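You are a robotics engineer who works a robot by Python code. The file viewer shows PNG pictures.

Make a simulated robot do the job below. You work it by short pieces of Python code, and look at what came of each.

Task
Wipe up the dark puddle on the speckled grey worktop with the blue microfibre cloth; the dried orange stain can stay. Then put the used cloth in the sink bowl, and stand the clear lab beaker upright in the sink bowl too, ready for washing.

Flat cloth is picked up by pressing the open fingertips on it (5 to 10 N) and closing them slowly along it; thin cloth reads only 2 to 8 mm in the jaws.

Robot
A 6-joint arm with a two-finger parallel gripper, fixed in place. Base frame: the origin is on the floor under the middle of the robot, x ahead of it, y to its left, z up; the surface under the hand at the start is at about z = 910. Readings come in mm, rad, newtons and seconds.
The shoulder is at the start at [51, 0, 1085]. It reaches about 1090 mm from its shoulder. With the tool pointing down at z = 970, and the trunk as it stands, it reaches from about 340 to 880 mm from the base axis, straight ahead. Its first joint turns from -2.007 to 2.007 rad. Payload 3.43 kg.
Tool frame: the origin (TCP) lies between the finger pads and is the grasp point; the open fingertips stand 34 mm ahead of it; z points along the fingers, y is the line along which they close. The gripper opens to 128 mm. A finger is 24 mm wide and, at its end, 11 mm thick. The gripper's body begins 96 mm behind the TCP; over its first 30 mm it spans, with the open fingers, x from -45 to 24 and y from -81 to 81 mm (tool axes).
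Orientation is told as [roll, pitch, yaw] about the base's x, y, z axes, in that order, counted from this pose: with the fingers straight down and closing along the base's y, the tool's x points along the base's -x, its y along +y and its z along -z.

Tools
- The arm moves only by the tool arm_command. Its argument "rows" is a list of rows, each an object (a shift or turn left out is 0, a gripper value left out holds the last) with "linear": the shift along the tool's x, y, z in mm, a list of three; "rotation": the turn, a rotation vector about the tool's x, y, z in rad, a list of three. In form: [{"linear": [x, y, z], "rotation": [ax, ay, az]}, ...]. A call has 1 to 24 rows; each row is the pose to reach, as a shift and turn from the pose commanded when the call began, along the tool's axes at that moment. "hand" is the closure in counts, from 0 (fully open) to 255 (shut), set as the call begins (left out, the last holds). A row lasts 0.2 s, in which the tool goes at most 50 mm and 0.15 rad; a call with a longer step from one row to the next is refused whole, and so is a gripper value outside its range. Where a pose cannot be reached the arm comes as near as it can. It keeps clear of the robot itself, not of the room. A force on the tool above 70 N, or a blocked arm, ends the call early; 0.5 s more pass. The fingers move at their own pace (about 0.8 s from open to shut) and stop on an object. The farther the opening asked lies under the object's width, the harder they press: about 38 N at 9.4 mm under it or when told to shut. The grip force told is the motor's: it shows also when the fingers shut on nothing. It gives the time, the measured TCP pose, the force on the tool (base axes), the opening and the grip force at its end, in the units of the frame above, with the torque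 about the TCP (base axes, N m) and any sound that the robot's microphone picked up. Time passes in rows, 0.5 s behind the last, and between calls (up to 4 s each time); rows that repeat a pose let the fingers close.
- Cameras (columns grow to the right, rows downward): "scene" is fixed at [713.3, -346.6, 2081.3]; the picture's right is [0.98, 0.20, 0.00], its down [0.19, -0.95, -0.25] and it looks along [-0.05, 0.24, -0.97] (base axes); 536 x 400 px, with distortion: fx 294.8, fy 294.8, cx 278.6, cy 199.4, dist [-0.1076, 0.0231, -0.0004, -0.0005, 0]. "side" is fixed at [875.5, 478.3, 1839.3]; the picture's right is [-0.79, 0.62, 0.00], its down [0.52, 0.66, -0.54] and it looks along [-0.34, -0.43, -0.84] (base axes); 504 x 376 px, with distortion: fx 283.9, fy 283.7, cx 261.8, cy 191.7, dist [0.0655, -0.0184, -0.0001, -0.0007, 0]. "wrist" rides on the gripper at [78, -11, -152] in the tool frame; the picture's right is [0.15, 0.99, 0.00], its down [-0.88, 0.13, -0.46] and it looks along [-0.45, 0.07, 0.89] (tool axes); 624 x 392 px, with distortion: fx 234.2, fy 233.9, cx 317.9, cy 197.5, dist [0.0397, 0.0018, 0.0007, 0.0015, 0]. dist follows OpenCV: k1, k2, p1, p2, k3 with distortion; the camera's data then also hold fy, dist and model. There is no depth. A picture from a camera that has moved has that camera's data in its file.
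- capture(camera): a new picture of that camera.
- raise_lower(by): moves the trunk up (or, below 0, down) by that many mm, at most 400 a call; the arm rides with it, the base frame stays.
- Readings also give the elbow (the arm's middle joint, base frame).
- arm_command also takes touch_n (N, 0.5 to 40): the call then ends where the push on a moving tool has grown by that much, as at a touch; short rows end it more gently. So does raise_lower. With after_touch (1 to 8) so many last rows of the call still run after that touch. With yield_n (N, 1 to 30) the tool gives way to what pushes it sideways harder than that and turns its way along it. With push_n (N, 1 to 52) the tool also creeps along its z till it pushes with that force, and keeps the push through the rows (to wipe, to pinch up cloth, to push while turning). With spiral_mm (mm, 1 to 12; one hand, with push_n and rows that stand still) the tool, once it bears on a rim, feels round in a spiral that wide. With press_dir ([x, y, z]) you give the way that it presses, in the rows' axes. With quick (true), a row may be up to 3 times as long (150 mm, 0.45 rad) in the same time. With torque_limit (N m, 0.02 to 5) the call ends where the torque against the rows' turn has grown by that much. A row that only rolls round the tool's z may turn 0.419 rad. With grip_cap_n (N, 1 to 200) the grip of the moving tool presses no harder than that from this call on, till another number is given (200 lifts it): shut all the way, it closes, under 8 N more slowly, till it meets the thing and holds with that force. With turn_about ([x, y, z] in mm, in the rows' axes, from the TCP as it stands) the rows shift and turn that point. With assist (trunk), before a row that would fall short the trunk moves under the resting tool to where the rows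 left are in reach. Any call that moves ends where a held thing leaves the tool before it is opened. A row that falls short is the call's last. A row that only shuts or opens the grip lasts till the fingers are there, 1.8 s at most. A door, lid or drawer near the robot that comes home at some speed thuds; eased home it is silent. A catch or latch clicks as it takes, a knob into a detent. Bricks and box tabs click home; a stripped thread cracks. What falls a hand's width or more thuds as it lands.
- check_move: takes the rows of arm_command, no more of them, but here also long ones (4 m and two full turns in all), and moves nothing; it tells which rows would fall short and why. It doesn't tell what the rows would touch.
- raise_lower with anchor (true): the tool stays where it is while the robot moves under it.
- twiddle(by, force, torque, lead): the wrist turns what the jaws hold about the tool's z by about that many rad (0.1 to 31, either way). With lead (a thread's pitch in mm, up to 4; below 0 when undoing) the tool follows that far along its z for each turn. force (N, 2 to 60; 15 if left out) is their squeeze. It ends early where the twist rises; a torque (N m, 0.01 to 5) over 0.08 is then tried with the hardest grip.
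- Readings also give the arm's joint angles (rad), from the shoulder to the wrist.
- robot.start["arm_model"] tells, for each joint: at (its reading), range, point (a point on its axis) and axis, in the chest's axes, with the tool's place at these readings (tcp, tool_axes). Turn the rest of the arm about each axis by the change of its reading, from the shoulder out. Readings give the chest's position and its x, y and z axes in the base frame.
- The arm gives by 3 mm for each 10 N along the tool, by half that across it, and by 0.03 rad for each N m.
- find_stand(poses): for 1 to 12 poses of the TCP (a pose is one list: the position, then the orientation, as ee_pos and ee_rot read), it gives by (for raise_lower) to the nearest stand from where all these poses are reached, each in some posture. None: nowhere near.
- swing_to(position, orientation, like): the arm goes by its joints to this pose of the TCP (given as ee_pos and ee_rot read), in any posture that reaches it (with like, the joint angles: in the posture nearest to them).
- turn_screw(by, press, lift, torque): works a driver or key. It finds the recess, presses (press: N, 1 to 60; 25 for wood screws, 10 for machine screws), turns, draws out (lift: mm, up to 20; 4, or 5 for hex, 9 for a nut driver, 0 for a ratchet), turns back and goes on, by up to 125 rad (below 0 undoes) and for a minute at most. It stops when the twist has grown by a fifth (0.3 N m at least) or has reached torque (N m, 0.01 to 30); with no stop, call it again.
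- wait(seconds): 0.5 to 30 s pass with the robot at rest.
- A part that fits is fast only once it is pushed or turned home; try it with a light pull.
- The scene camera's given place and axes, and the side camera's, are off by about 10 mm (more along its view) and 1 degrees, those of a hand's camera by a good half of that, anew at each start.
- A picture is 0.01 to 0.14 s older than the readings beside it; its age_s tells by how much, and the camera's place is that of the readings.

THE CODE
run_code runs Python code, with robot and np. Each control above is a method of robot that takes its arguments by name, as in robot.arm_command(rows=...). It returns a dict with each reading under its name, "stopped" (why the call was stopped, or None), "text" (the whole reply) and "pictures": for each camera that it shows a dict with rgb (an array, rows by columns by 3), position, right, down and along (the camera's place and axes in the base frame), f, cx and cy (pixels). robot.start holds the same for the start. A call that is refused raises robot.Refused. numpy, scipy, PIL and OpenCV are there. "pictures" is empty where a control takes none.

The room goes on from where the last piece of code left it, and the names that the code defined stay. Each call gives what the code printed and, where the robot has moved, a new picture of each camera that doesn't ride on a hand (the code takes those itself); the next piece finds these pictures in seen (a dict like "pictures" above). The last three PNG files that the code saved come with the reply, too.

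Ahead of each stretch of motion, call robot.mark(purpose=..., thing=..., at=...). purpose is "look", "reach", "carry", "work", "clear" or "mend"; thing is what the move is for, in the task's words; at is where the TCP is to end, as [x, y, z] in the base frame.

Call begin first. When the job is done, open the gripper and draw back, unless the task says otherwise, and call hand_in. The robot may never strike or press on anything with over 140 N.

Request:
begin()

```text
The code runs in /workdir/runs/start0.
time_s: 0.0
ee_pos: [455.2, 339.3, 1120.4]
ee_rot: [-0.001, -0.001, 0.001]
force: [-0.5, 0.7, 0.1]
wrist_torque: [0.0, -0.01, 0.01]
opening: 128.1
grasp_force: 0.0
joint angles: [-0.698, 0.195, 0.0, 1.754, 0.0, 1.19, 0.7]
elbow: [148.4, 79.6, 1490.4]
trunk travel left (down, up): [-600.0, 190.0]
chest position: [50.5, -0.4, 1085.6]
chest axes: [[1.0, -0.0004, 0.0], [0.0004, 1.0, -0.0001], [0.0, 0.0001, 1.0]]
at 0 s; pictures: scene, side
```

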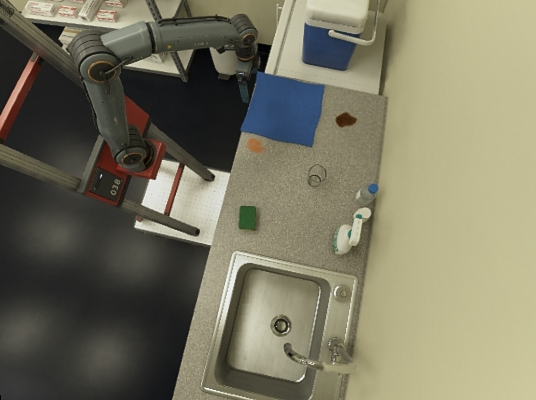

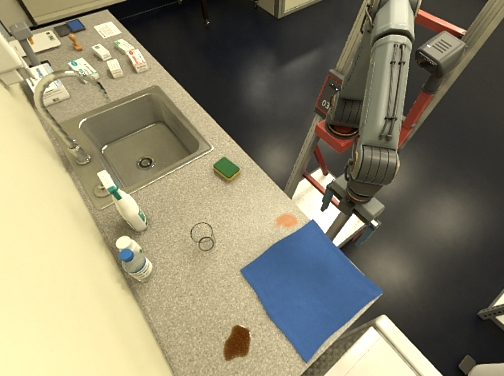

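```python
import cv2, json
from PIL import Image
print(robot.start.keys())
for k,v in robot.start.items():
    if k not in('pictures','text'): print(k,v)
P=robot.start['pictures']
for c in P:
    print(c,{k:v for k,v in P[c].items() if k!='rgb'})
def save(rgb,name,s=3,box=None):
    im=Image.fromarray(rgb)
    if box: im=im.crop(box)
    im=im.resize((int(im.width*s),int(im.height*s)),Image.BICUBIC); im.save(name)
save(P['scene']['rgb'],'a.png')
save(P['side']['rgb'],'b.png')
w=robot.capture(camera='wrist')
print(w.keys())
W0=w['pictures']['wrist']
print({k:v for k,v in W0.items() if k!='rgb'})
save(W0['rgb'],'c.png',2.5)
```

```text
dict_keys(['stopped', 'text', 'time_s', 'ee_pos', 'ee_rot', 'force', 'wrist_torque', 'opening', 'grasp_force', 'joint angles', 'elbow', 'trunk travel left (down, up)', 'chest position', 'chest axes', 'pictures', 'arm_model'])
stopped None
time_s 0.0
ee_pos [455.2, 339.3, 1120.4]
ee_rot [-0.001, -0.001, 0.001]
force [-0.5, 0.7, 0.1]
wrist_torque [0.0, -0.01, 0.01]
opening 128.1
grasp_force 0.0
joint angles [-0.698, 0.195, 0.0, 1.754, 0.0, 1.19, 0.7]
elbow [148.4, 79.6, 1490.4]
trunk travel left (down, up) [-600.0, 190.0]
chest position [50.5, -0.4, 1085.6]
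chest axes [[1.0, -0.0004, 0.0], [0.0004, 1.0, -0.0001], [0.0, 0.0001, 1.0]]
arm_model {'at': [-0.699, 0.19618, 0.0, 1.7544, 0.0, 1.19101, 0.69935], 'range': [[-1.95477, 1.95477], [-0.31416, 2.70526], [0.0, 0.0], [0.03491, 2.56563], [-2.86234, 2.86234], [-2.00713, 2.00713], [-3.00197, 3.00197]], 'point': [[0.0, -0.1, -99.9], [0.0, -0.1, 0.1], [18.8, 15.7, 123.6], [93.5, 78.5, 404.0], [200.7, 168.6, 392.3], [403.8, 339.2, 286.5], [403.8, 339.3, 216.5]], 'axis': [[0.0, 0.0001, -1.0], [-0.6434, 0.7655, 0.0001], [0.0, 0.0, 0.0], [-0.6434, 0.7655, 0.0001], [0.711, 0.5976, -0.3707], [-0.6434, 0.7655, 0.0], [0.0001, 0.0001, -1.0]], 'slides': [False, False, False, False, False, False, False], 'tcp': [403.8, 339.3, 35.5], 'tool_axes': [[-1.0, 0.0004, -0.0001], [0.0004, 1.0, 0.0001], [0.0001, 0.0001, -1.0]]}
scene {'position': array([ 713.3, -346.6, 2081.3]), 'right': array([0.98  , 0.1992, 0.    ]), 'down': array([ 0.1931, -0.9498, -0.2462]), 'along': array([-0.049 ,  0.2412, -0.9692]), 'f': 294.8, 'cx': 278.6, 'cy': 199.4, 'fy': 294.8, 'dist': array([-0.1076,  0.0231, -0.0004, -0.0005,  0.    ]), 'model': 'radial', 'age_s': 0.066}
wrist {'position': array([ 377.7,  326.8, 1271.7]), 'right': array([-0.1466,  0.9892, -0.0014]), 'down': array([0.8804, 0.1312, 0.4557]), 'along': array([ 0.451 ,  0.0656, -0.8901]), 'f': 234.2, 'cx': 317.9, 'cy': 197.5, 'fy': 233.9, 'dist': array([0.0397, 0.0018, 0.0007, 0.0015, 0.    ]), 'model': 'radial', 'age_s': 0.071}
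side {'position': array([ 875.5,  478.3, 1839.3]), 'right': array([-0.7851,  0.6193,  0.    ]), 'down': array([ 0.5205,  0.6599, -0.5419]), 'along': array([-0.3356, -0.4255, -0.8404]), 'f': 283.9, 'cx': 261.8, 'cy': 191.7, 'fy': 283.7, 'dist': array([ 0.0655, -0.0184, -0.0001, -0.0007,  0.    ]), 'model': 'radial', 'age_s': 0.097}
dict_keys(['stopped', 'text', 'taken', 'pictures'])
{'position': array([ 377.7,  326.8, 1271.7]), 'right': array([-0.1466,  0.9892, -0.0014]), 'down': array([0.8804, 0.1312, 0.4557]), 'along': array([ 0.451 ,  0.0656, -0.8901]), 'f': 234.2, 'cx': 317.9, 'cy': 197.5, 'fy': 233.9, 'dist': array([0.0397, 0.0018, 0.0007, 0.0015, 0.    ]), 'model': 'radial', 'age_s': 0.071}
at 0 s; pictures: a.png, b.png, c.png
```

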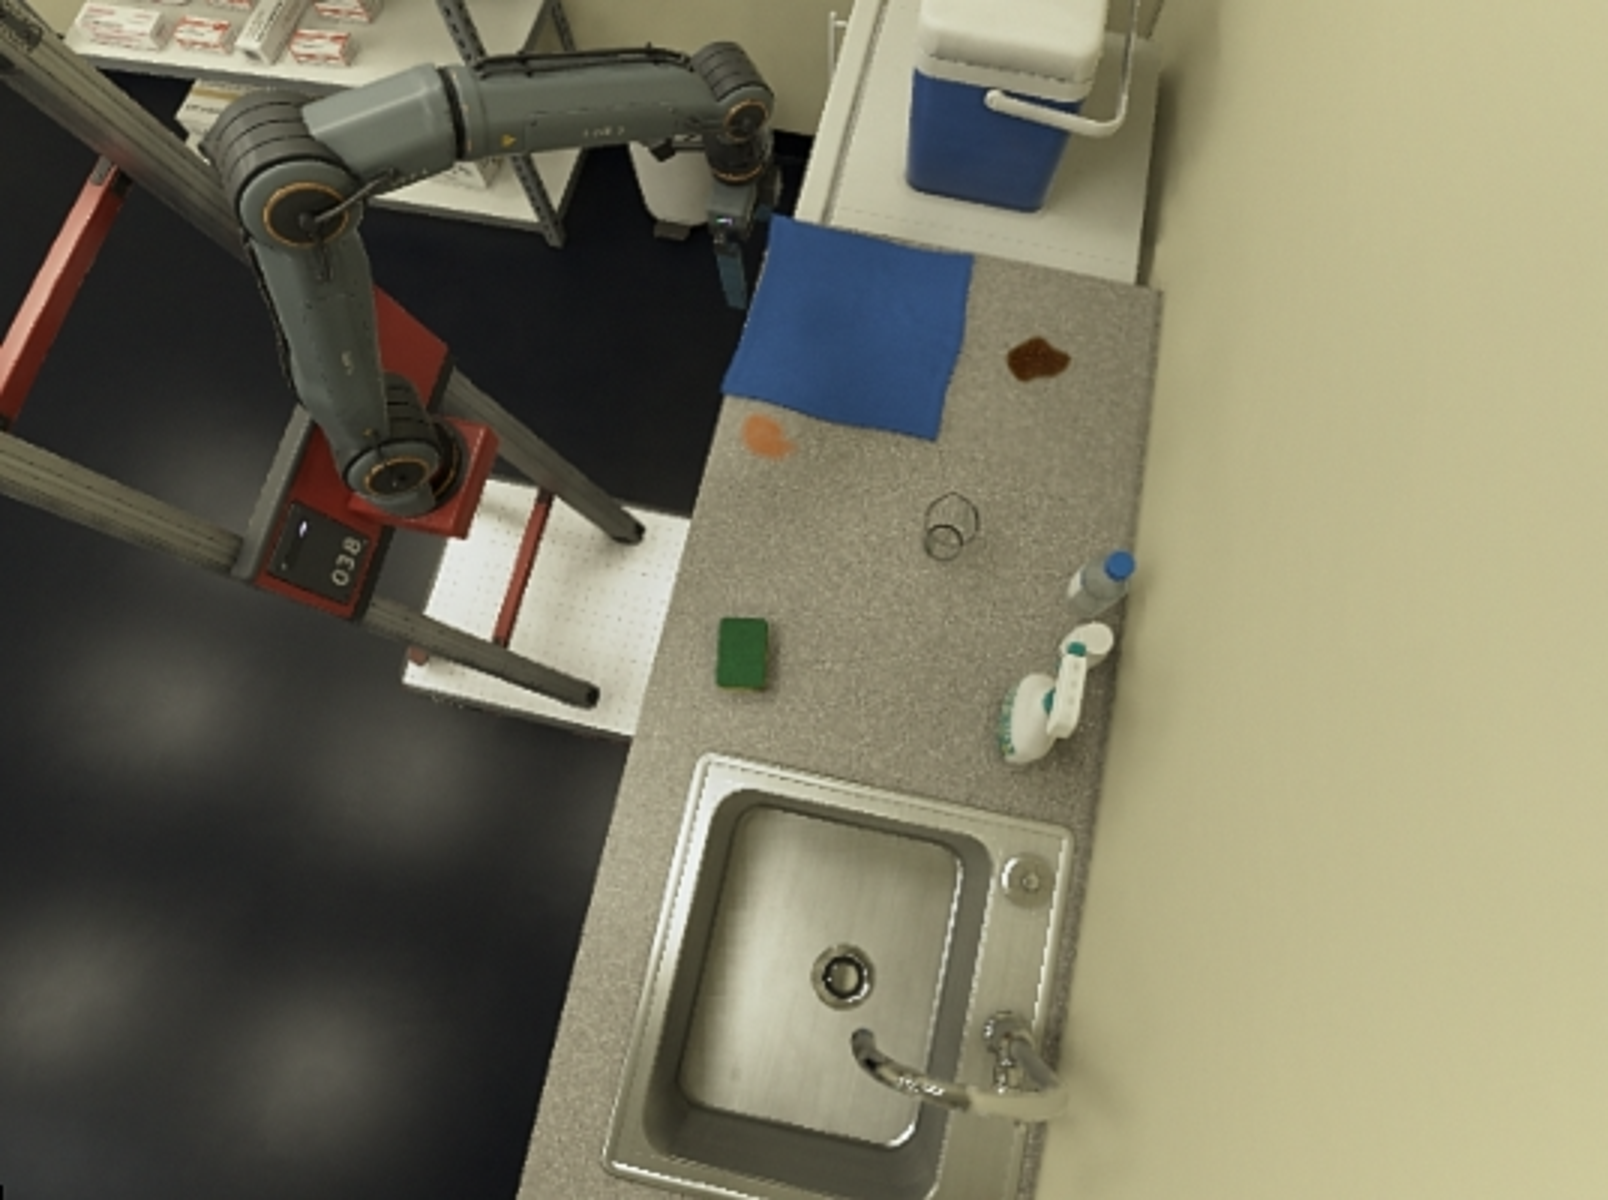

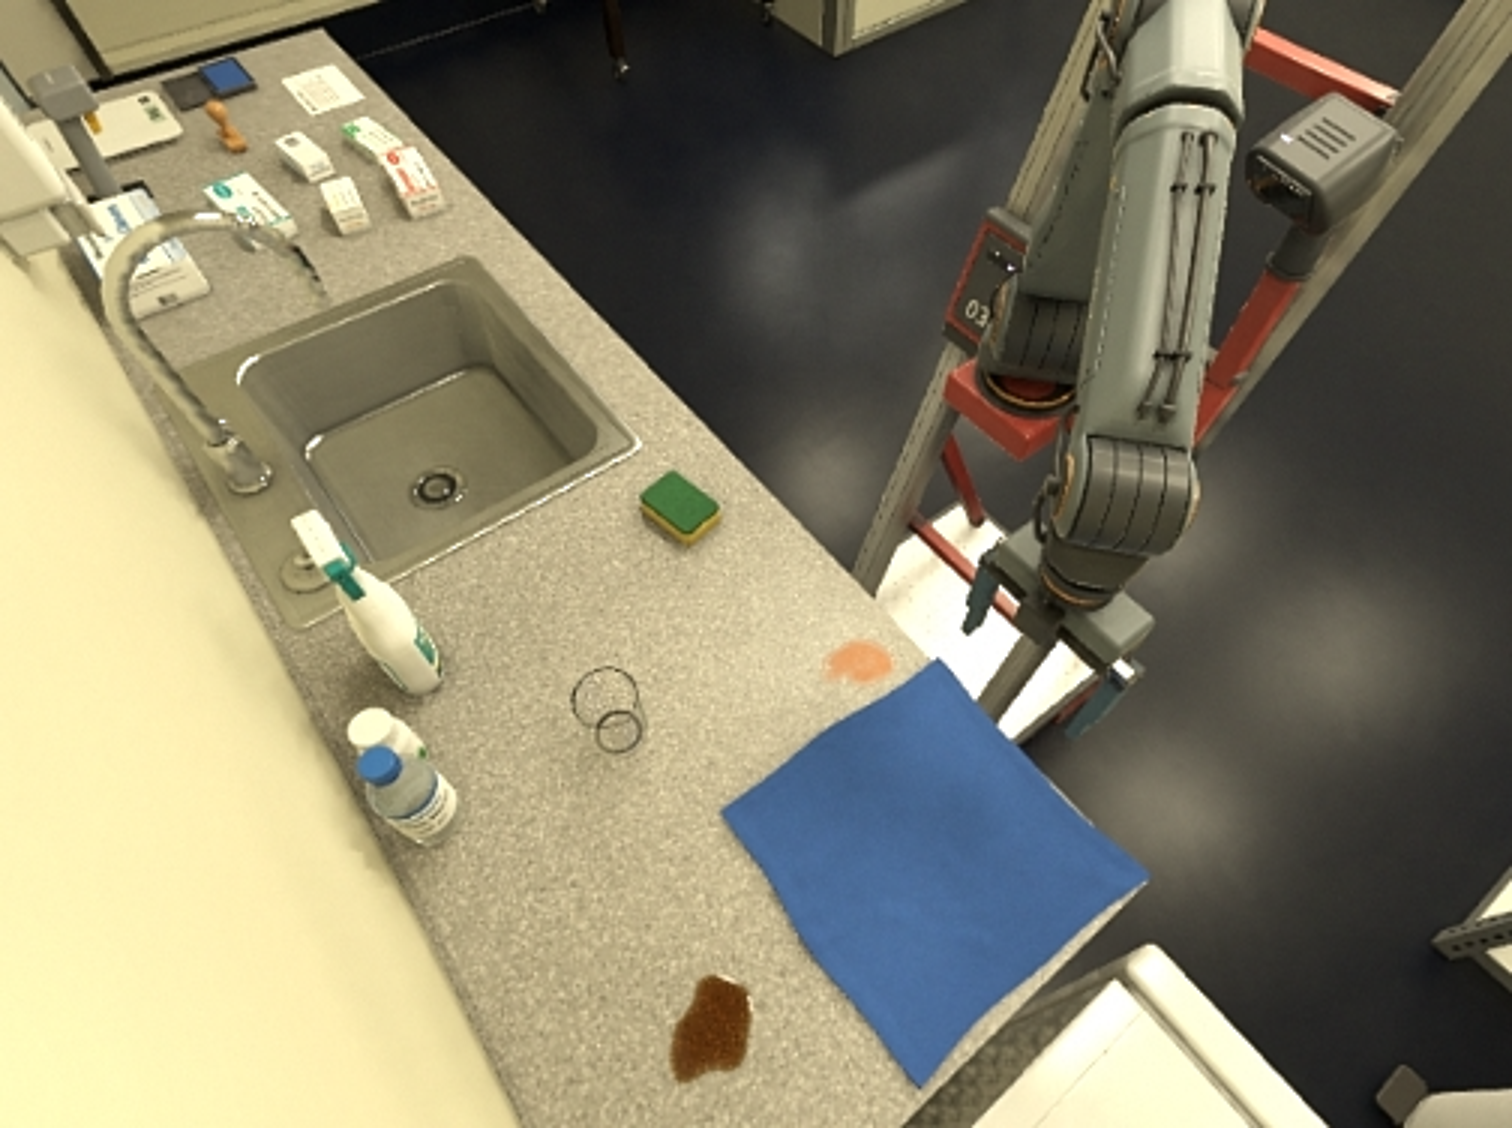

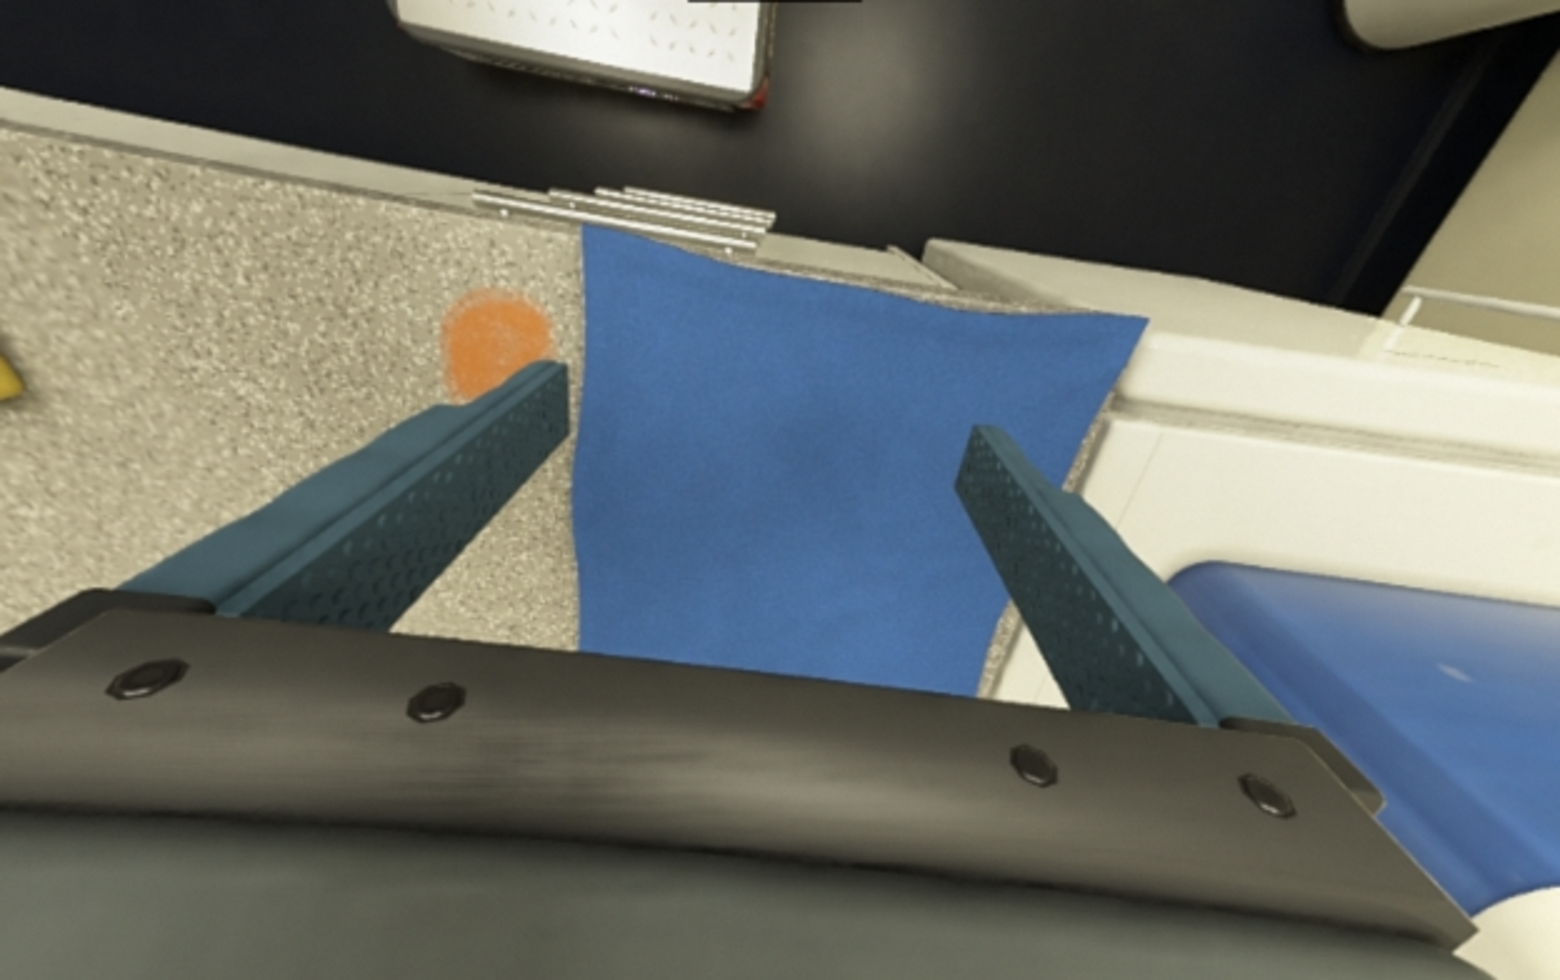

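```python
from scipy.spatial.transform import Rotation as Ro
def Kof(c): return np.array([[c['f'],0,c['cx']],[0,c['fy'],c['cy']],[0,0,1.]])
def Rof(c): return np.array([c['right'],c['down'],c['along']])
def ray(c,uv):
    n=cv2.undistortPointsIter(np.array([[uv]],float),Kof(c),np.array(c['dist'],float),None,None,(3,100,1e-9))[0,0]
    d=Rof(c).T@np.array([n[0],n[1],1.]); return d/np.linalg.norm(d)
def onz(c,uv,z=910):
    d=ray(c,uv); p=np.array(c['position'],float); return p+d*(z-p[2])/d[2]
def proj(c,X):
    X=np.atleast_2d(np.array(X,float)); Y=(X-c['position'])@Rof(c).T
    return cv2.projectPoints(Y,np.zeros(3),np.zeros(3),Kof(c),np.array(c['dist'],float))[0][:,0]
def tri(obs):
    A=np.zeros((3,3));b=np.zeros(3)
    for c,uv in obs:
        d=ray(c,uv);M=np.eye(3)-np.outer(d,d);A+=M;b+=M@c['position']
    X=np.linalg.solve(A,b)
    return X,[round(float(np.linalg.norm(np.cross(X-c['position'],ray(c,uv)))),1) for c,uv in obs]
np.set_printoptions(precision=1,suppress=True)
S,D=P['scene'],P['side']
def s3(x,y,s=3): return ((x+.5)/s-.5,(y+.5)/s-.5)
pts={'cl_near_right':((722,391),(938,658),(583,224)),
'cl_near_left':((773,215),(1149,877),(1148,318)),
'cl_far_left':((973,255),(920,1086),None),
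'cl_far_right':((936,440),(721,811),None),
'puddle':((1037,359),(713,1030),None),
'orange':((766,437),(860,662),(497,345)),
'beak_bot':((943,542),(618,731),None),
'beak_top':((952,518),(605,698),None),
'drain':((843,976),(437,487),None),
'sinkcorner':((705,755),(641,444),None),
'sinkcorner2':((605,1168),(468,256),None),
'sinkcorner3':((1072,828),(298,629),None),
'sponge':((743,652),(680,502),None),
'tapend':((862,1040),(322,290),None),
'bottlecap':((1119,565),(379,765),None),
}
for k,(a,b,c) in pts.items():
    o=[(S,s3(*a)),(D,s3(*b))]
    print(k,tri(o),onz(S,s3(*a)),onz(D,s3(*b)), onz(W0,s3(*c,2.5)) if c else '')
save(S['rgb'],'a.png',10,(285,145,350,200))
save(D['rgb'],'b.png',10,(175,205,235,265))
```

```text
cl_near_right (array([430.5, 217. , 912.6]), [3.3, 3.3]) [426.6 219.8 910. ] [432.9 215.7 910. ] [411.  211.6 910. ]
cl_near_left (array([433.8, 536.6, 906.1]), [3.0, 3.0]) [431.8 535.5 910. ] [438.8 535.4 910. ] [414.2 542.  910. ]
cl_far_left (array([752.9, 524.3, 911.2]), [1.6, 1.6]) [751.4 525.7 910. ] [754.3 524.  910. ] 
cl_far_right (array([748.8, 204.6, 909.7]), [1.9, 1.9]) [746.9 205.  910. ] [750.8 204.4 910. ] 
puddle (array([876.1, 369.1, 904. ]), [2.5, 2.5]) [872.8 365.9 910. ] [878.6 369.4 910. ] 
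orange (array([508. , 160.7, 907.8]), [2.2, 2.2]) [506.2 160.6 910. ] [511.2 161.1 910. ] [486.5 158.7 910. ]
beak_bot (array([786. ,  54.7, 908.6]), [3.4, 3.4]) [782.6  54.9 910. ] [789.5  54.7 910. ] 
beak_top (array([ 786. ,   57. , 1002.6]), [3.0, 3.0]) [789.1  92.3 910. ] [779.4   9.7 910. ] 
drain (array([ 770.9, -558.8,  746. ]), [5.5, 5.5]) [ 759.1 -531.9  910. ] [ 791.2 -404.3  910. ] 
sinkcorner (array([ 527.9, -297.2,  912. ]), [1.2, 1.2]) [ 526.4 -296.8  910. ] [ 528.4 -299.   910. ] 
sinkcorner2 (array([ 524.4, -817.7,  914.3]), [4.8, 4.8]) [ 519.  -818.7  910. ] [ 527.6 -824.2  910. ] 
sinkcorner3 (array([1017.2, -295.8,  916.1]), [3.5, 3.5]) [1015.2 -295.1  910. ] [1021.7 -301.9  910. ] 
sponge (array([ 551.4, -157.6,  938.2]), [2.6, 2.6]) [ 544.8 -152.3  910. ] [ 544.1 -177.8  910. ] 
tapend (array([ 781.4, -553.5, 1136. ]), [0.1, 0.1]) [ 797.6 -602.9  910. ] [ 751.3 -885.1  910. ] 
bottlecap (array([ 991.5,   16.3, 1064.6]), [2.9, 2.9]) [1030.4   71.6  910. ] [1018.2  -76.8  910. ]
at 0 s; pictures: a.png, b.png
```

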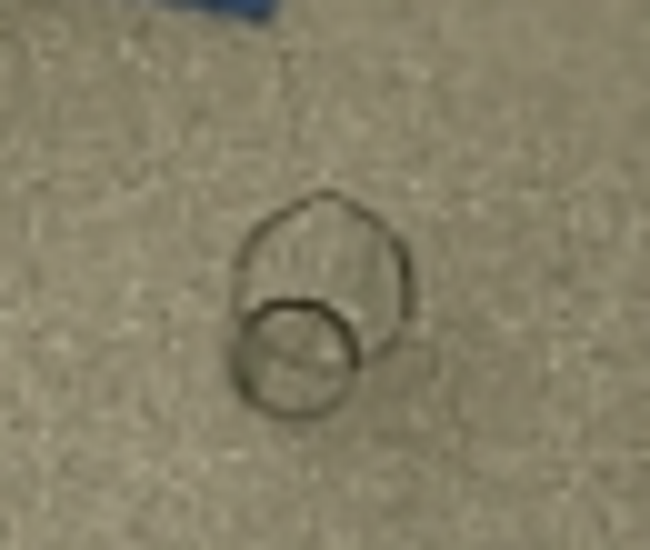

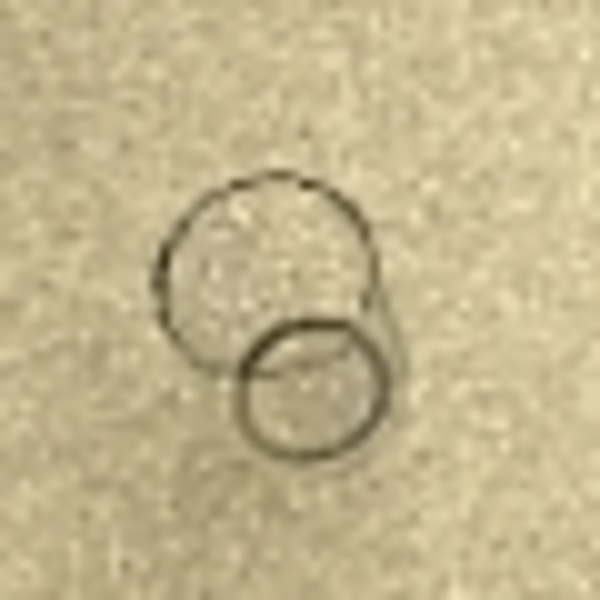

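```python
def toolR(rpy): return Ro.from_euler('xyz',rpy).as_matrix()@np.diag([-1.,1,-1])
def topdown(c,name,z=910,x=(380,1100),y=(-900,650),s=1.0,grid=100):
    # picture: up = +x, left = +y
    xs=np.arange(x[1],x[0],-1/s); ys=np.arange(y[1],y[0],-1/s)
    X,Y=np.meshgrid(xs,ys,indexing='ij')
    uv=proj(c,np.stack([X.ravel(),Y.ravel(),np.full(X.size,z)],1)).reshape(X.shape+(2,)).astype(np.float32)
    im=cv2.remap(c['rgb'],uv[...,0],uv[...,1],cv2.INTER_CUBIC)
    if grid:
        ov=im.copy()
        for gx in range(int(np.ceil(x[0]/grid))*grid,x[1],grid):
            r=int((x[1]-gx)*s); cv2.line(ov,(0,r),(ov.shape[1],r),(255,0,0),1); cv2.putText(im,str(gx),(2,r-2),0,.45,(255,0,0),1)
        for gy in range(int(np.ceil(y[0]/grid))*grid,y[1],grid):
            r=int((y[1]-gy)*s); cv2.line(ov,(r,0),(r,ov.shape[0]),(255,0,0),1); cv2.putText(im,str(gy),(r+2,12),0,.45,(255,0,0),1)
        im=cv2.addWeighted(im,.7,ov,.3,0)
    if name: Image.fromarray(im).save(name)
    return im
a=topdown(S,None);b=topdown(D,None)
Image.fromarray(np.vstack([a,b])).save('a.png')
def fingerpts(r):
    R=toolR(r['ee_rot']);p=np.array(r['ee_pos']);h=r['opening']/2
    return np.array([p+R@np.array([sx*12,sy*(h+t),34]) for sy in(-1,1) for sx,t in((-1,0),(1,0),(1,11),(-1,11))])
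def overlay(c,X,box,s,col=(255,0,0)):
    im=np.array(Image.fromarray(c['rgb']).crop(box).resize((int((box[2]-box[0])*s),int((box[3]-box[1])*s)),Image.BICUBIC))
    for u,v in proj(c,X):
        cv2.circle(im,(int(round((u-box[0]+.5)*s-.5)),int(round((v-box[1]+.5)*s-.5))),2,col,-1)
    return im
F=fingerpts(robot.start)
Image.fromarray(np.hstack([overlay(S,F,(220,40,290,120),9),overlay(D,F,(310,175,390,255),9)])).save('b.png')
Image.fromarray(overlay(W0,F,(190,120,430,220),6)).save('c.png')
```

```text
at 0 s; pictures: a.png, b.png, c.png
```

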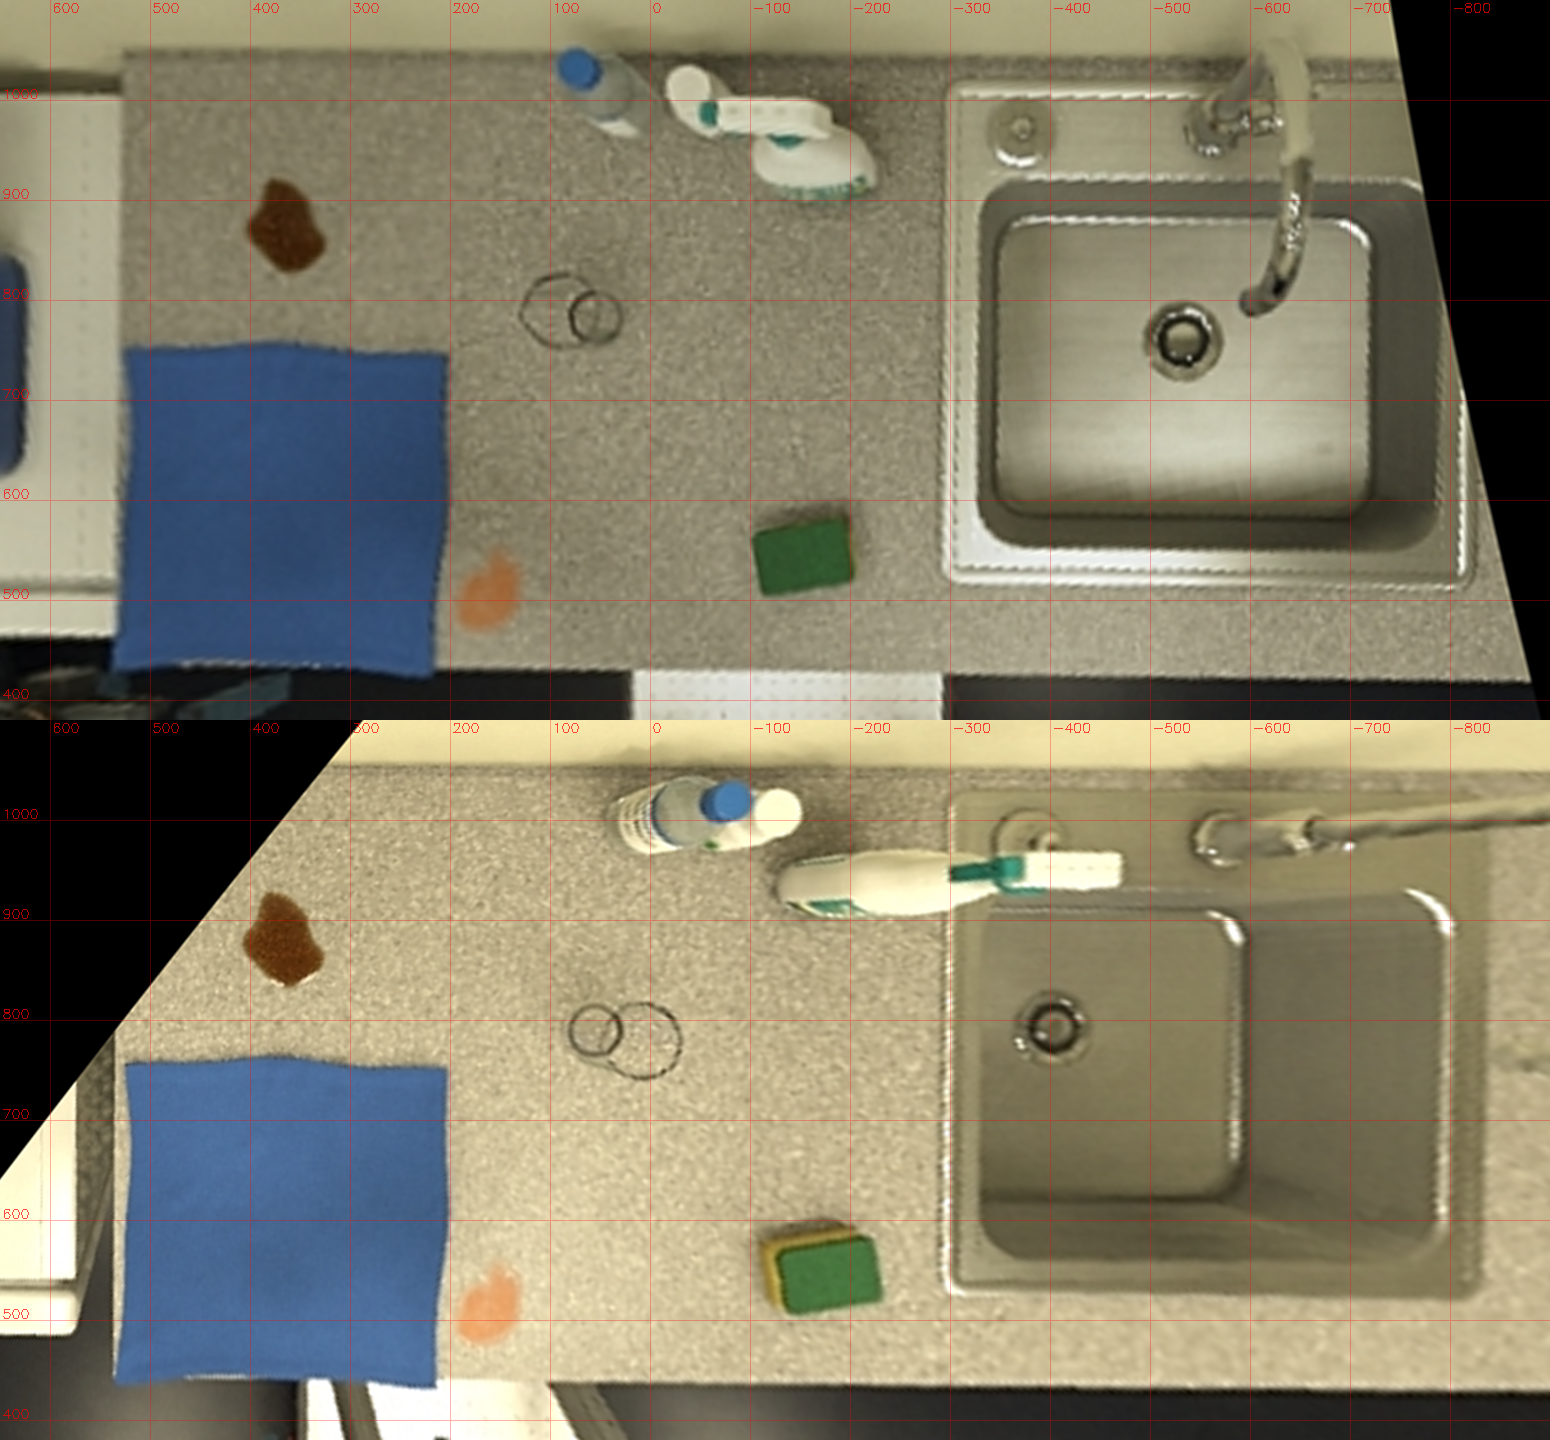

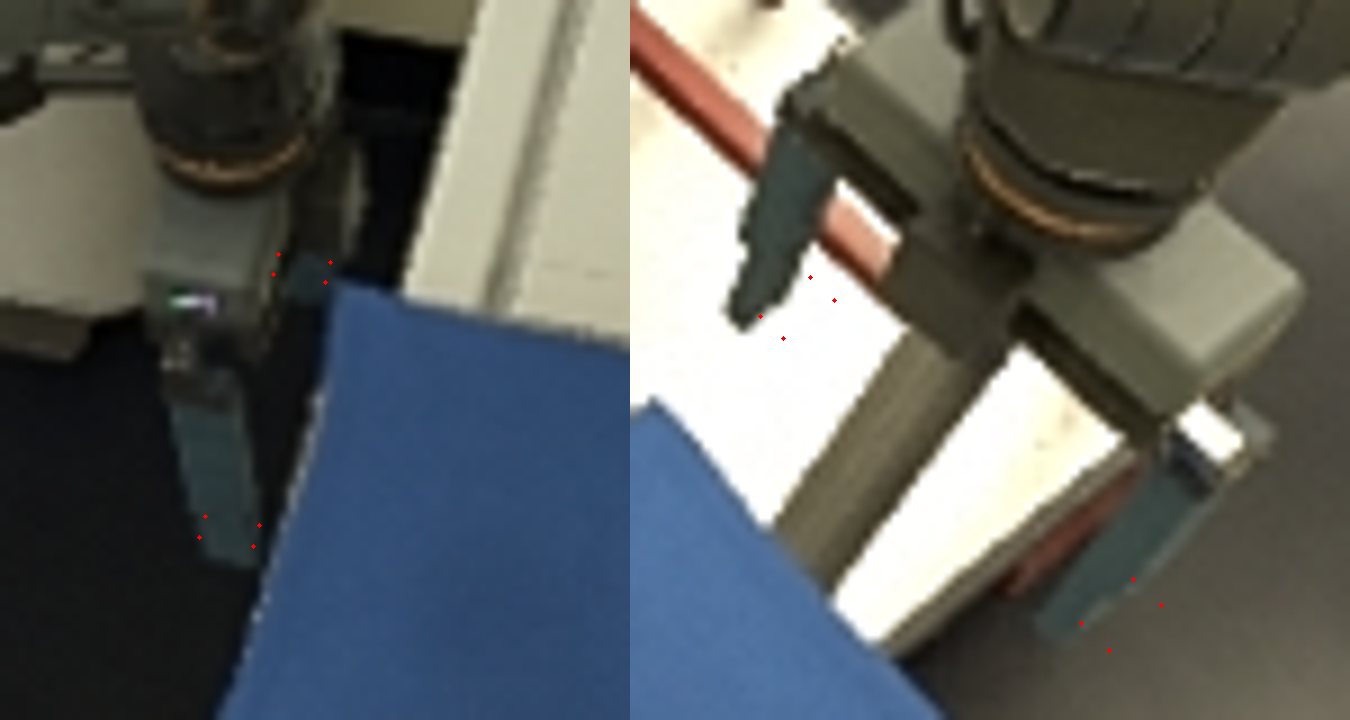

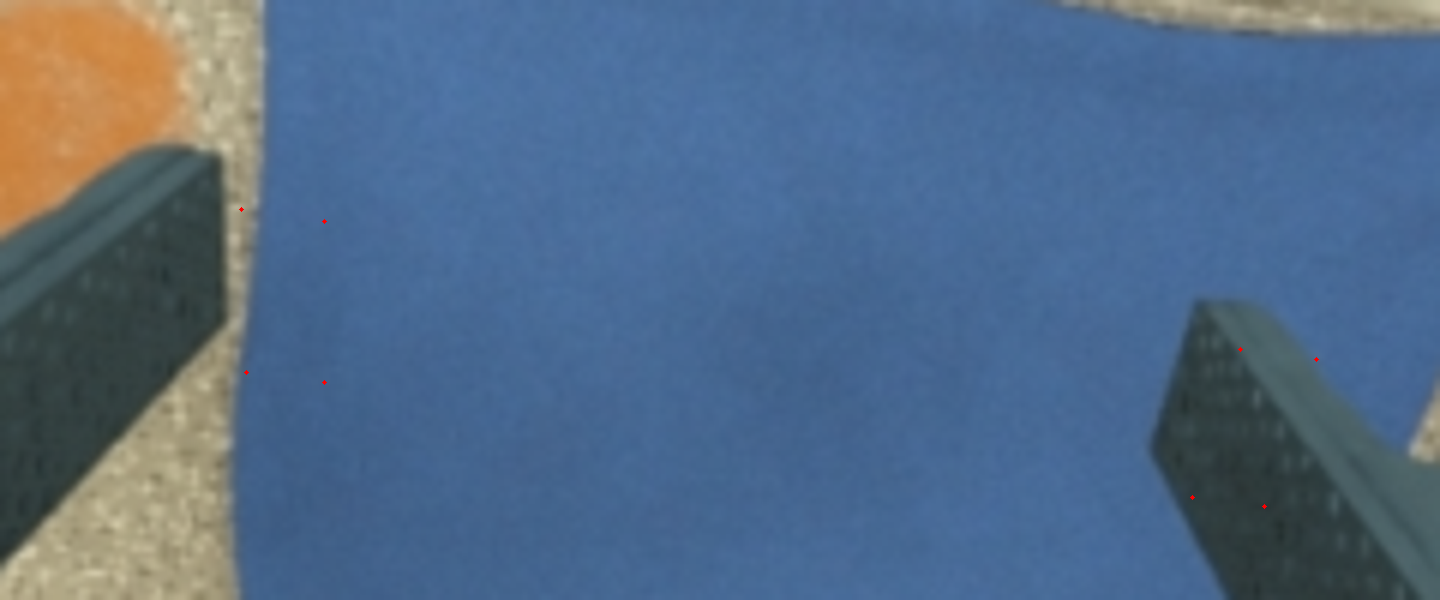

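```python
from scipy.optimize import least_squares
def adj(c,p):
    # p: 3 shift (camera axes), 3 rot (camera axes)
    R=Rof(c); U,_,Vt=np.linalg.svd(R); R=U@Vt
    R2=Ro.from_rotvec(p[3:6]).as_matrix()@R
    d=dict(c); d['position']=np.array(c['position'])+R.T@p[:3]; d['right'],d['down'],d['along']=R2
    return d
def cz(x,y,box,s): return ((x+.5)/s-.5+box[0],(y+.5)/s-.5+box[1])
# fixed-point observations: (camname, cam, uv, X, sigma)
FO=[]
bw=(190,120);
for uv,X in (((222,155),F[1]),((226,325),F[0]),((1197,300),F[5]),((1150,447),F[4])):
    FO.append(('wrist',W0,cz(*uv,bw,6),X,1.0))
FO.append(('scene',S,cz(229,563,(220,40),9),(F[2]+F[3])/2,0.8))
FO.append(('side',D,cz(743-630,331,(310,175),9),F[0],0.8))
FO.append(('side',D,cz(727-630,317,(310,175),9),F[3],0.8))
FO.append(('side',D,cz(1063-630,645,(310,175),9),F[7],1.0))
FO.append(('side',D,cz(1038-630,625,(310,175),9),F[4],1.0))
# shared points
SP={}
for k in ['cl_near_right','cl_near_left','cl_far_left','cl_far_right','puddle','orange','beak_bot','drain','bottlecap','sponge']:
    a,b,c=pts[k]; o=[('scene',S,s3(*a)),('side',D,s3(*b))]
    if c and k!='orange': o.append(('wrist',W0,s3(*c,2.5)))
    SP[k]=dict(o=o,z={'cl_near_right':2,'cl_near_left':2,'cl_far_left':2,'cl_far_right':2,'puddle':0,'orange':0,'beak_bot':2}.get(k))
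CN=['scene','side','wrist']
def bundle(zt=910,zs=4):
    keys=list(SP)
    x0=np.concatenate([np.zeros(18),[zt]]+[tri([(c,uv) for n,c,uv in SP[k]['o']])[0] for k in keys])
    sg=np.array([8,8,14]+[.014]*3+[8,8,14]+[.014]*3+[5,5,8]+[.008]*3)
    def res(x):
        r=list(x[:18]/sg)+[(x[18]-zt)/zs]
        pp={n:x[6*i:6*i+6] for i,n in enumerate(CN)}
        for n,c,uv,X,s in FO: r+=list((proj(adj(c,pp[n]),X)[0]-uv)/s)
        for i,k in enumerate(keys):
            X=x[19+3*i:22+3*i]
            for n,c,uv in SP[k]['o']: r+=list((proj(adj(c,pp[n]),X)[0]-uv)/0.6)
            if SP[k]['z'] is not None: r.append((X[2]-x[18]-SP[k]['z'])/1.5)
        return np.array(r)
    s=least_squares(res,x0,x_scale=np.concatenate([sg,np.full(len(x0)-18,5.)]))
    pp={n:s.x[6*i:6*i+6] for i,n in enumerate(CN)}
    for n in CN: print(n,pp[n][:3],np.degrees(pp[n][3:]))
    print('zt',s.x[18],'cost',s.cost); print(s.fun)
    for i,k in enumerate(keys): print(k,s.x[19+3*i:22+3*i])
    return pp
PP=bundle()
def cal(n,c): return adj(c,PP[n])
a=topdown(cal('scene',S),None);b=topdown(cal('side',D),None)
Image.fromarray(np.vstack([a,b])).save('a.png')
```

```text
scene [ 1.3 -2.4 -4.8] [-0.3  0.1  0.4]
side [ 0.3 -0.  -7.2] [ 0.1 -0.6  0.6]
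wrist [ 8.8  4.8 11.3] [ 0.5 -0.1  0.1]
zt 908.7420883754796 cost 8.671223363090398
[ 0.2 -0.3 -0.3 -0.3  0.1  0.5  0.  -0.  -0.5  0.1 -0.8  0.7  1.8  1.
  1.4  1.1 -0.3  0.1 -0.3 -0.1 -0.3  0.2  0.5  0.3 -1.1 -0.1  0.8  0.5
 -0.1  0.3  1.  -0.7 -0.2 -0.1  0.3 -0.3 -0.4 -0.3  0.8  0.2 -0.2  0.2
  0.1  0.2  0.1 -0.4  0.7 -0.3 -0.3  0.2 -0.2 -0.3  0.5  0.1  0.3  0.2
 -0.3 -0.1 -0.2  0.1  0.   0.3 -0.3  0.  -0.2 -0.1 -0.2 -0.2 -0.2  0.1
 -0.   0.4 -0.3  0.  -0.4 -0.2 -0.  -0.  -0.   0.   0.2  0.   0.1 -0.
 -0.2 -0.1 -0.2  0.1]
cl_near_right [421.5 225.8 911. ]
cl_near_left [424.3 548.5 910.5]
cl_far_left [745.7 537.2 911. ]
cl_far_right [743.4 215.7 910.7]
puddle [870.8 381.3 908.5]
orange [501.3 170.4 908.7]
beak_bot [781.8  65.6 910.4]
drain [ 768.2 -552.   735.6]
bottlecap [ 989.1   27.  1064.6]
sponge [ 546.6 -149.6  935.9]
at 0 s; pictures: a.png
```

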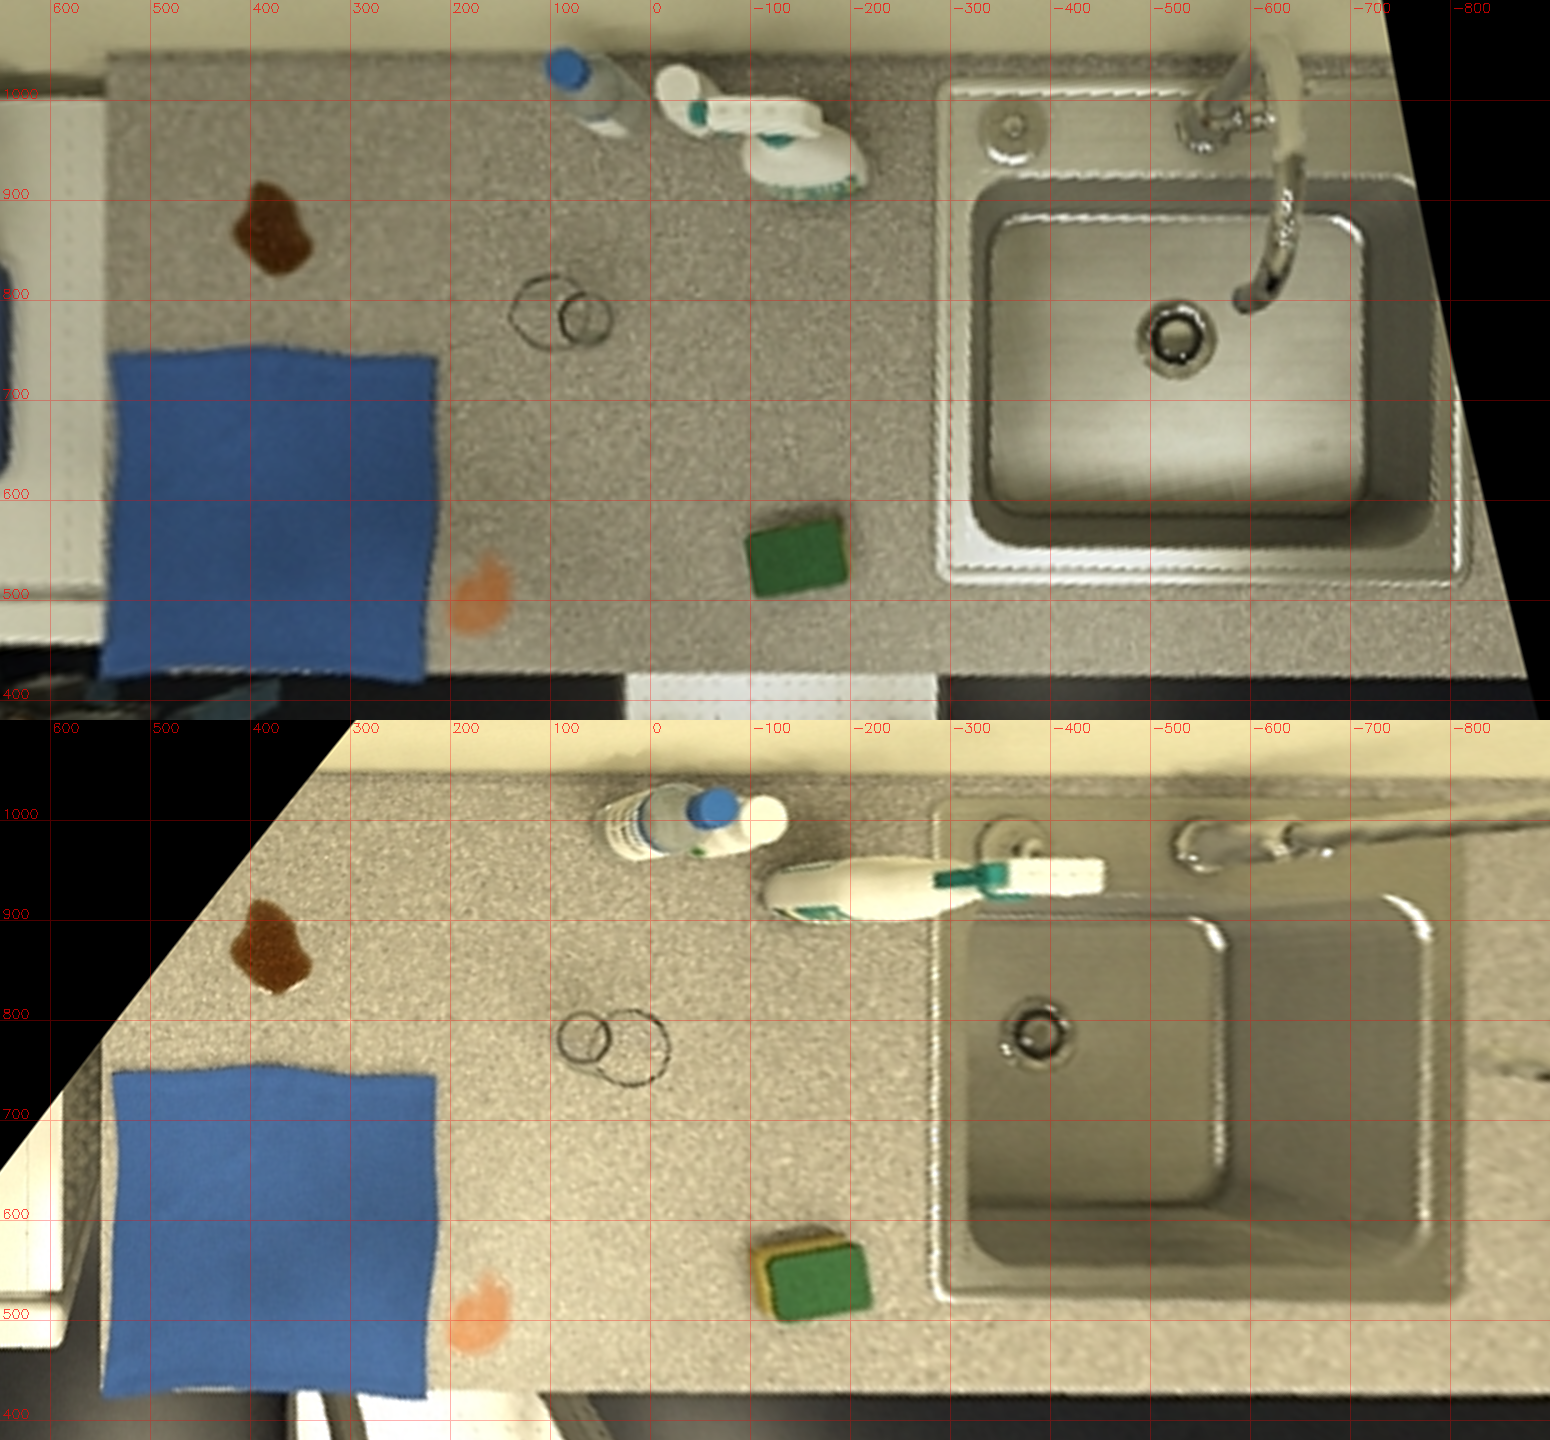

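```python
from scipy.interpolate import PchipInterpolator, CubicSpline
from scipy.spatial.transform import Slerp
last=robot.start
def ori(yaw=0,tilt=0,spin=0):
    # tilt>0: fingers lean outward along the yaw direction
    return (Ro.from_euler('z',yaw)*Ro.from_euler('y',-tilt)*Ro.from_euler('z',spin)).as_matrix()@np.diag([-1.,1,-1])
def rpy(R): return Ro.from_matrix(R@np.diag([-1.,1,-1])).as_euler('xyz')
def cur(): return np.array(last['ee_pos'],float),toolR(last['ee_rot'])
def torows(poses,base=None):
    p0,R0=base or cur()
    return [dict(linear=[float(v) for v in R0.T@(np.array(p)-p0)],rotation=[float(v) for v in Ro.from_matrix(R0.T@R).as_rotvec()]) for p,R in poses]
def path(way,step=42,rstep=.12,base=None,n=None,ramp=2.0):
    p0,R0=base or cur()
    Ps=np.array([p0]+[np.array(w[0],float) for w in way]);Rs=[R0]+[w[1] for w in way]
    rv=np.array([Ro.from_matrix(R@R0.T).as_rotvec() for R in Rs])
    d=np.maximum(np.linalg.norm(np.diff(Ps,axis=0),axis=1)/step,np.linalg.norm(np.diff(rv,axis=0),axis=1)/rstep)
    t=np.concatenate([[0],np.cumsum(d)]);f=PchipInterpolator(t,np.hstack([Ps,rv]))
    tt=np.linspace(0,t[-1],600);Q=f(tt)
    s=np.concatenate([[0],np.cumsum(np.maximum(np.linalg.norm(np.diff(Q[:,:3],axis=0),axis=1)/step,np.linalg.norm(np.diff(Q[:,3:],axis=0),axis=1)/rstep))])
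    n=n or int(np.ceil(s[-1]+ramp))
    k=np.arange(n)+.5; v=np.minimum(1,np.minimum(k,n-k)/max(ramp,1e-6)); u=np.cumsum(v)/v.sum()*s[-1]
    Q=f(np.interp(u,s,tt))
    return [(q[:3],Ro.from_rotvec(q[3:]).as_matrix()@R0) for q in Q]
def cmd(poses,base=None,**kw):
    global last
    r=robot.arm_command(rows=torows(poses,base),**kw); last=r
    print(r['text']); return r
def wrist(name=None,s=2.5):
    c=robot.capture(camera='wrist')['pictures']['wrist']
    if name: save(c['rgb'],name,s)
    return c
R0=ori()
robot.mark(purpose='reach',thing='blue microfibre cloth',at=[587,380,945])
ps=path([((560,371,1040),R0),((587,380,958),R0)])
print(len(ps))
r=cmd(ps)
W1=wrist('a.png'); r1=r
p,R=cur()
r=cmd([((587,380,958-3*i),R0) for i in range(1,9)],touch_n=4)
W2=wrist('b.png'); r2=r
```

```text
8
time_s: 2.1
ee_pos: [587.0, 379.0, 957.0]
ee_rot: [-0.001, -0.001, 0.001]
force: [0.7, -0.4, 0.1]
wrist_torque: [-0.03, 0.0, 0.01]
opening: 128.1
grasp_force: 0.1
joint angles: [-0.616, 0.632, 0.0, 1.508, 0.0, 1.004, 0.616]
elbow: [283.8, 159.8, 1400.4]
joints allow a turn about the tool's z of: [2.269, -3.491]
trunk travel left (down, up): [-600.0, 190.0]
chest position: [50.6, -0.4, 1085.7]
chest axes: [[1.0, 0.0, -0.0001], [0.0, 1.0, -0.0001], [0.0001, 0.0001, 1.0]]
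time_s: 3.8
ee_pos: [587.0, 381.1, 948.5]
ee_rot: [-0.001, -0.001, 0.001]
force: [0.2, 0.0, 1.7]
wrist_torque: [0.01, -0.02, -0.02]
opening: 128.1
grasp_force: 0.0
joint angles: [-0.62, 0.642, 0.0, 1.513, 0.0, 0.986, 0.62]
elbow: [283.9, 166.4, 1398.0]
joints allow a turn about the tool's z of: [2.269, -3.491]
trunk travel left (down, up): [-600.0, 190.0]
chest position: [50.5, -0.4, 1085.6]
chest axes: [[1.0, 0.0, 0.0001], [0.0, 1.0, 0.0], [-0.0001, 0.0, 1.0]]
stopped in row 6: the force on the tool changed by as much as was asked; the commanded pose now lies on the row's line, as far along as the tool got
at 4 s; pictures: scene, side, a.png, b.png
```

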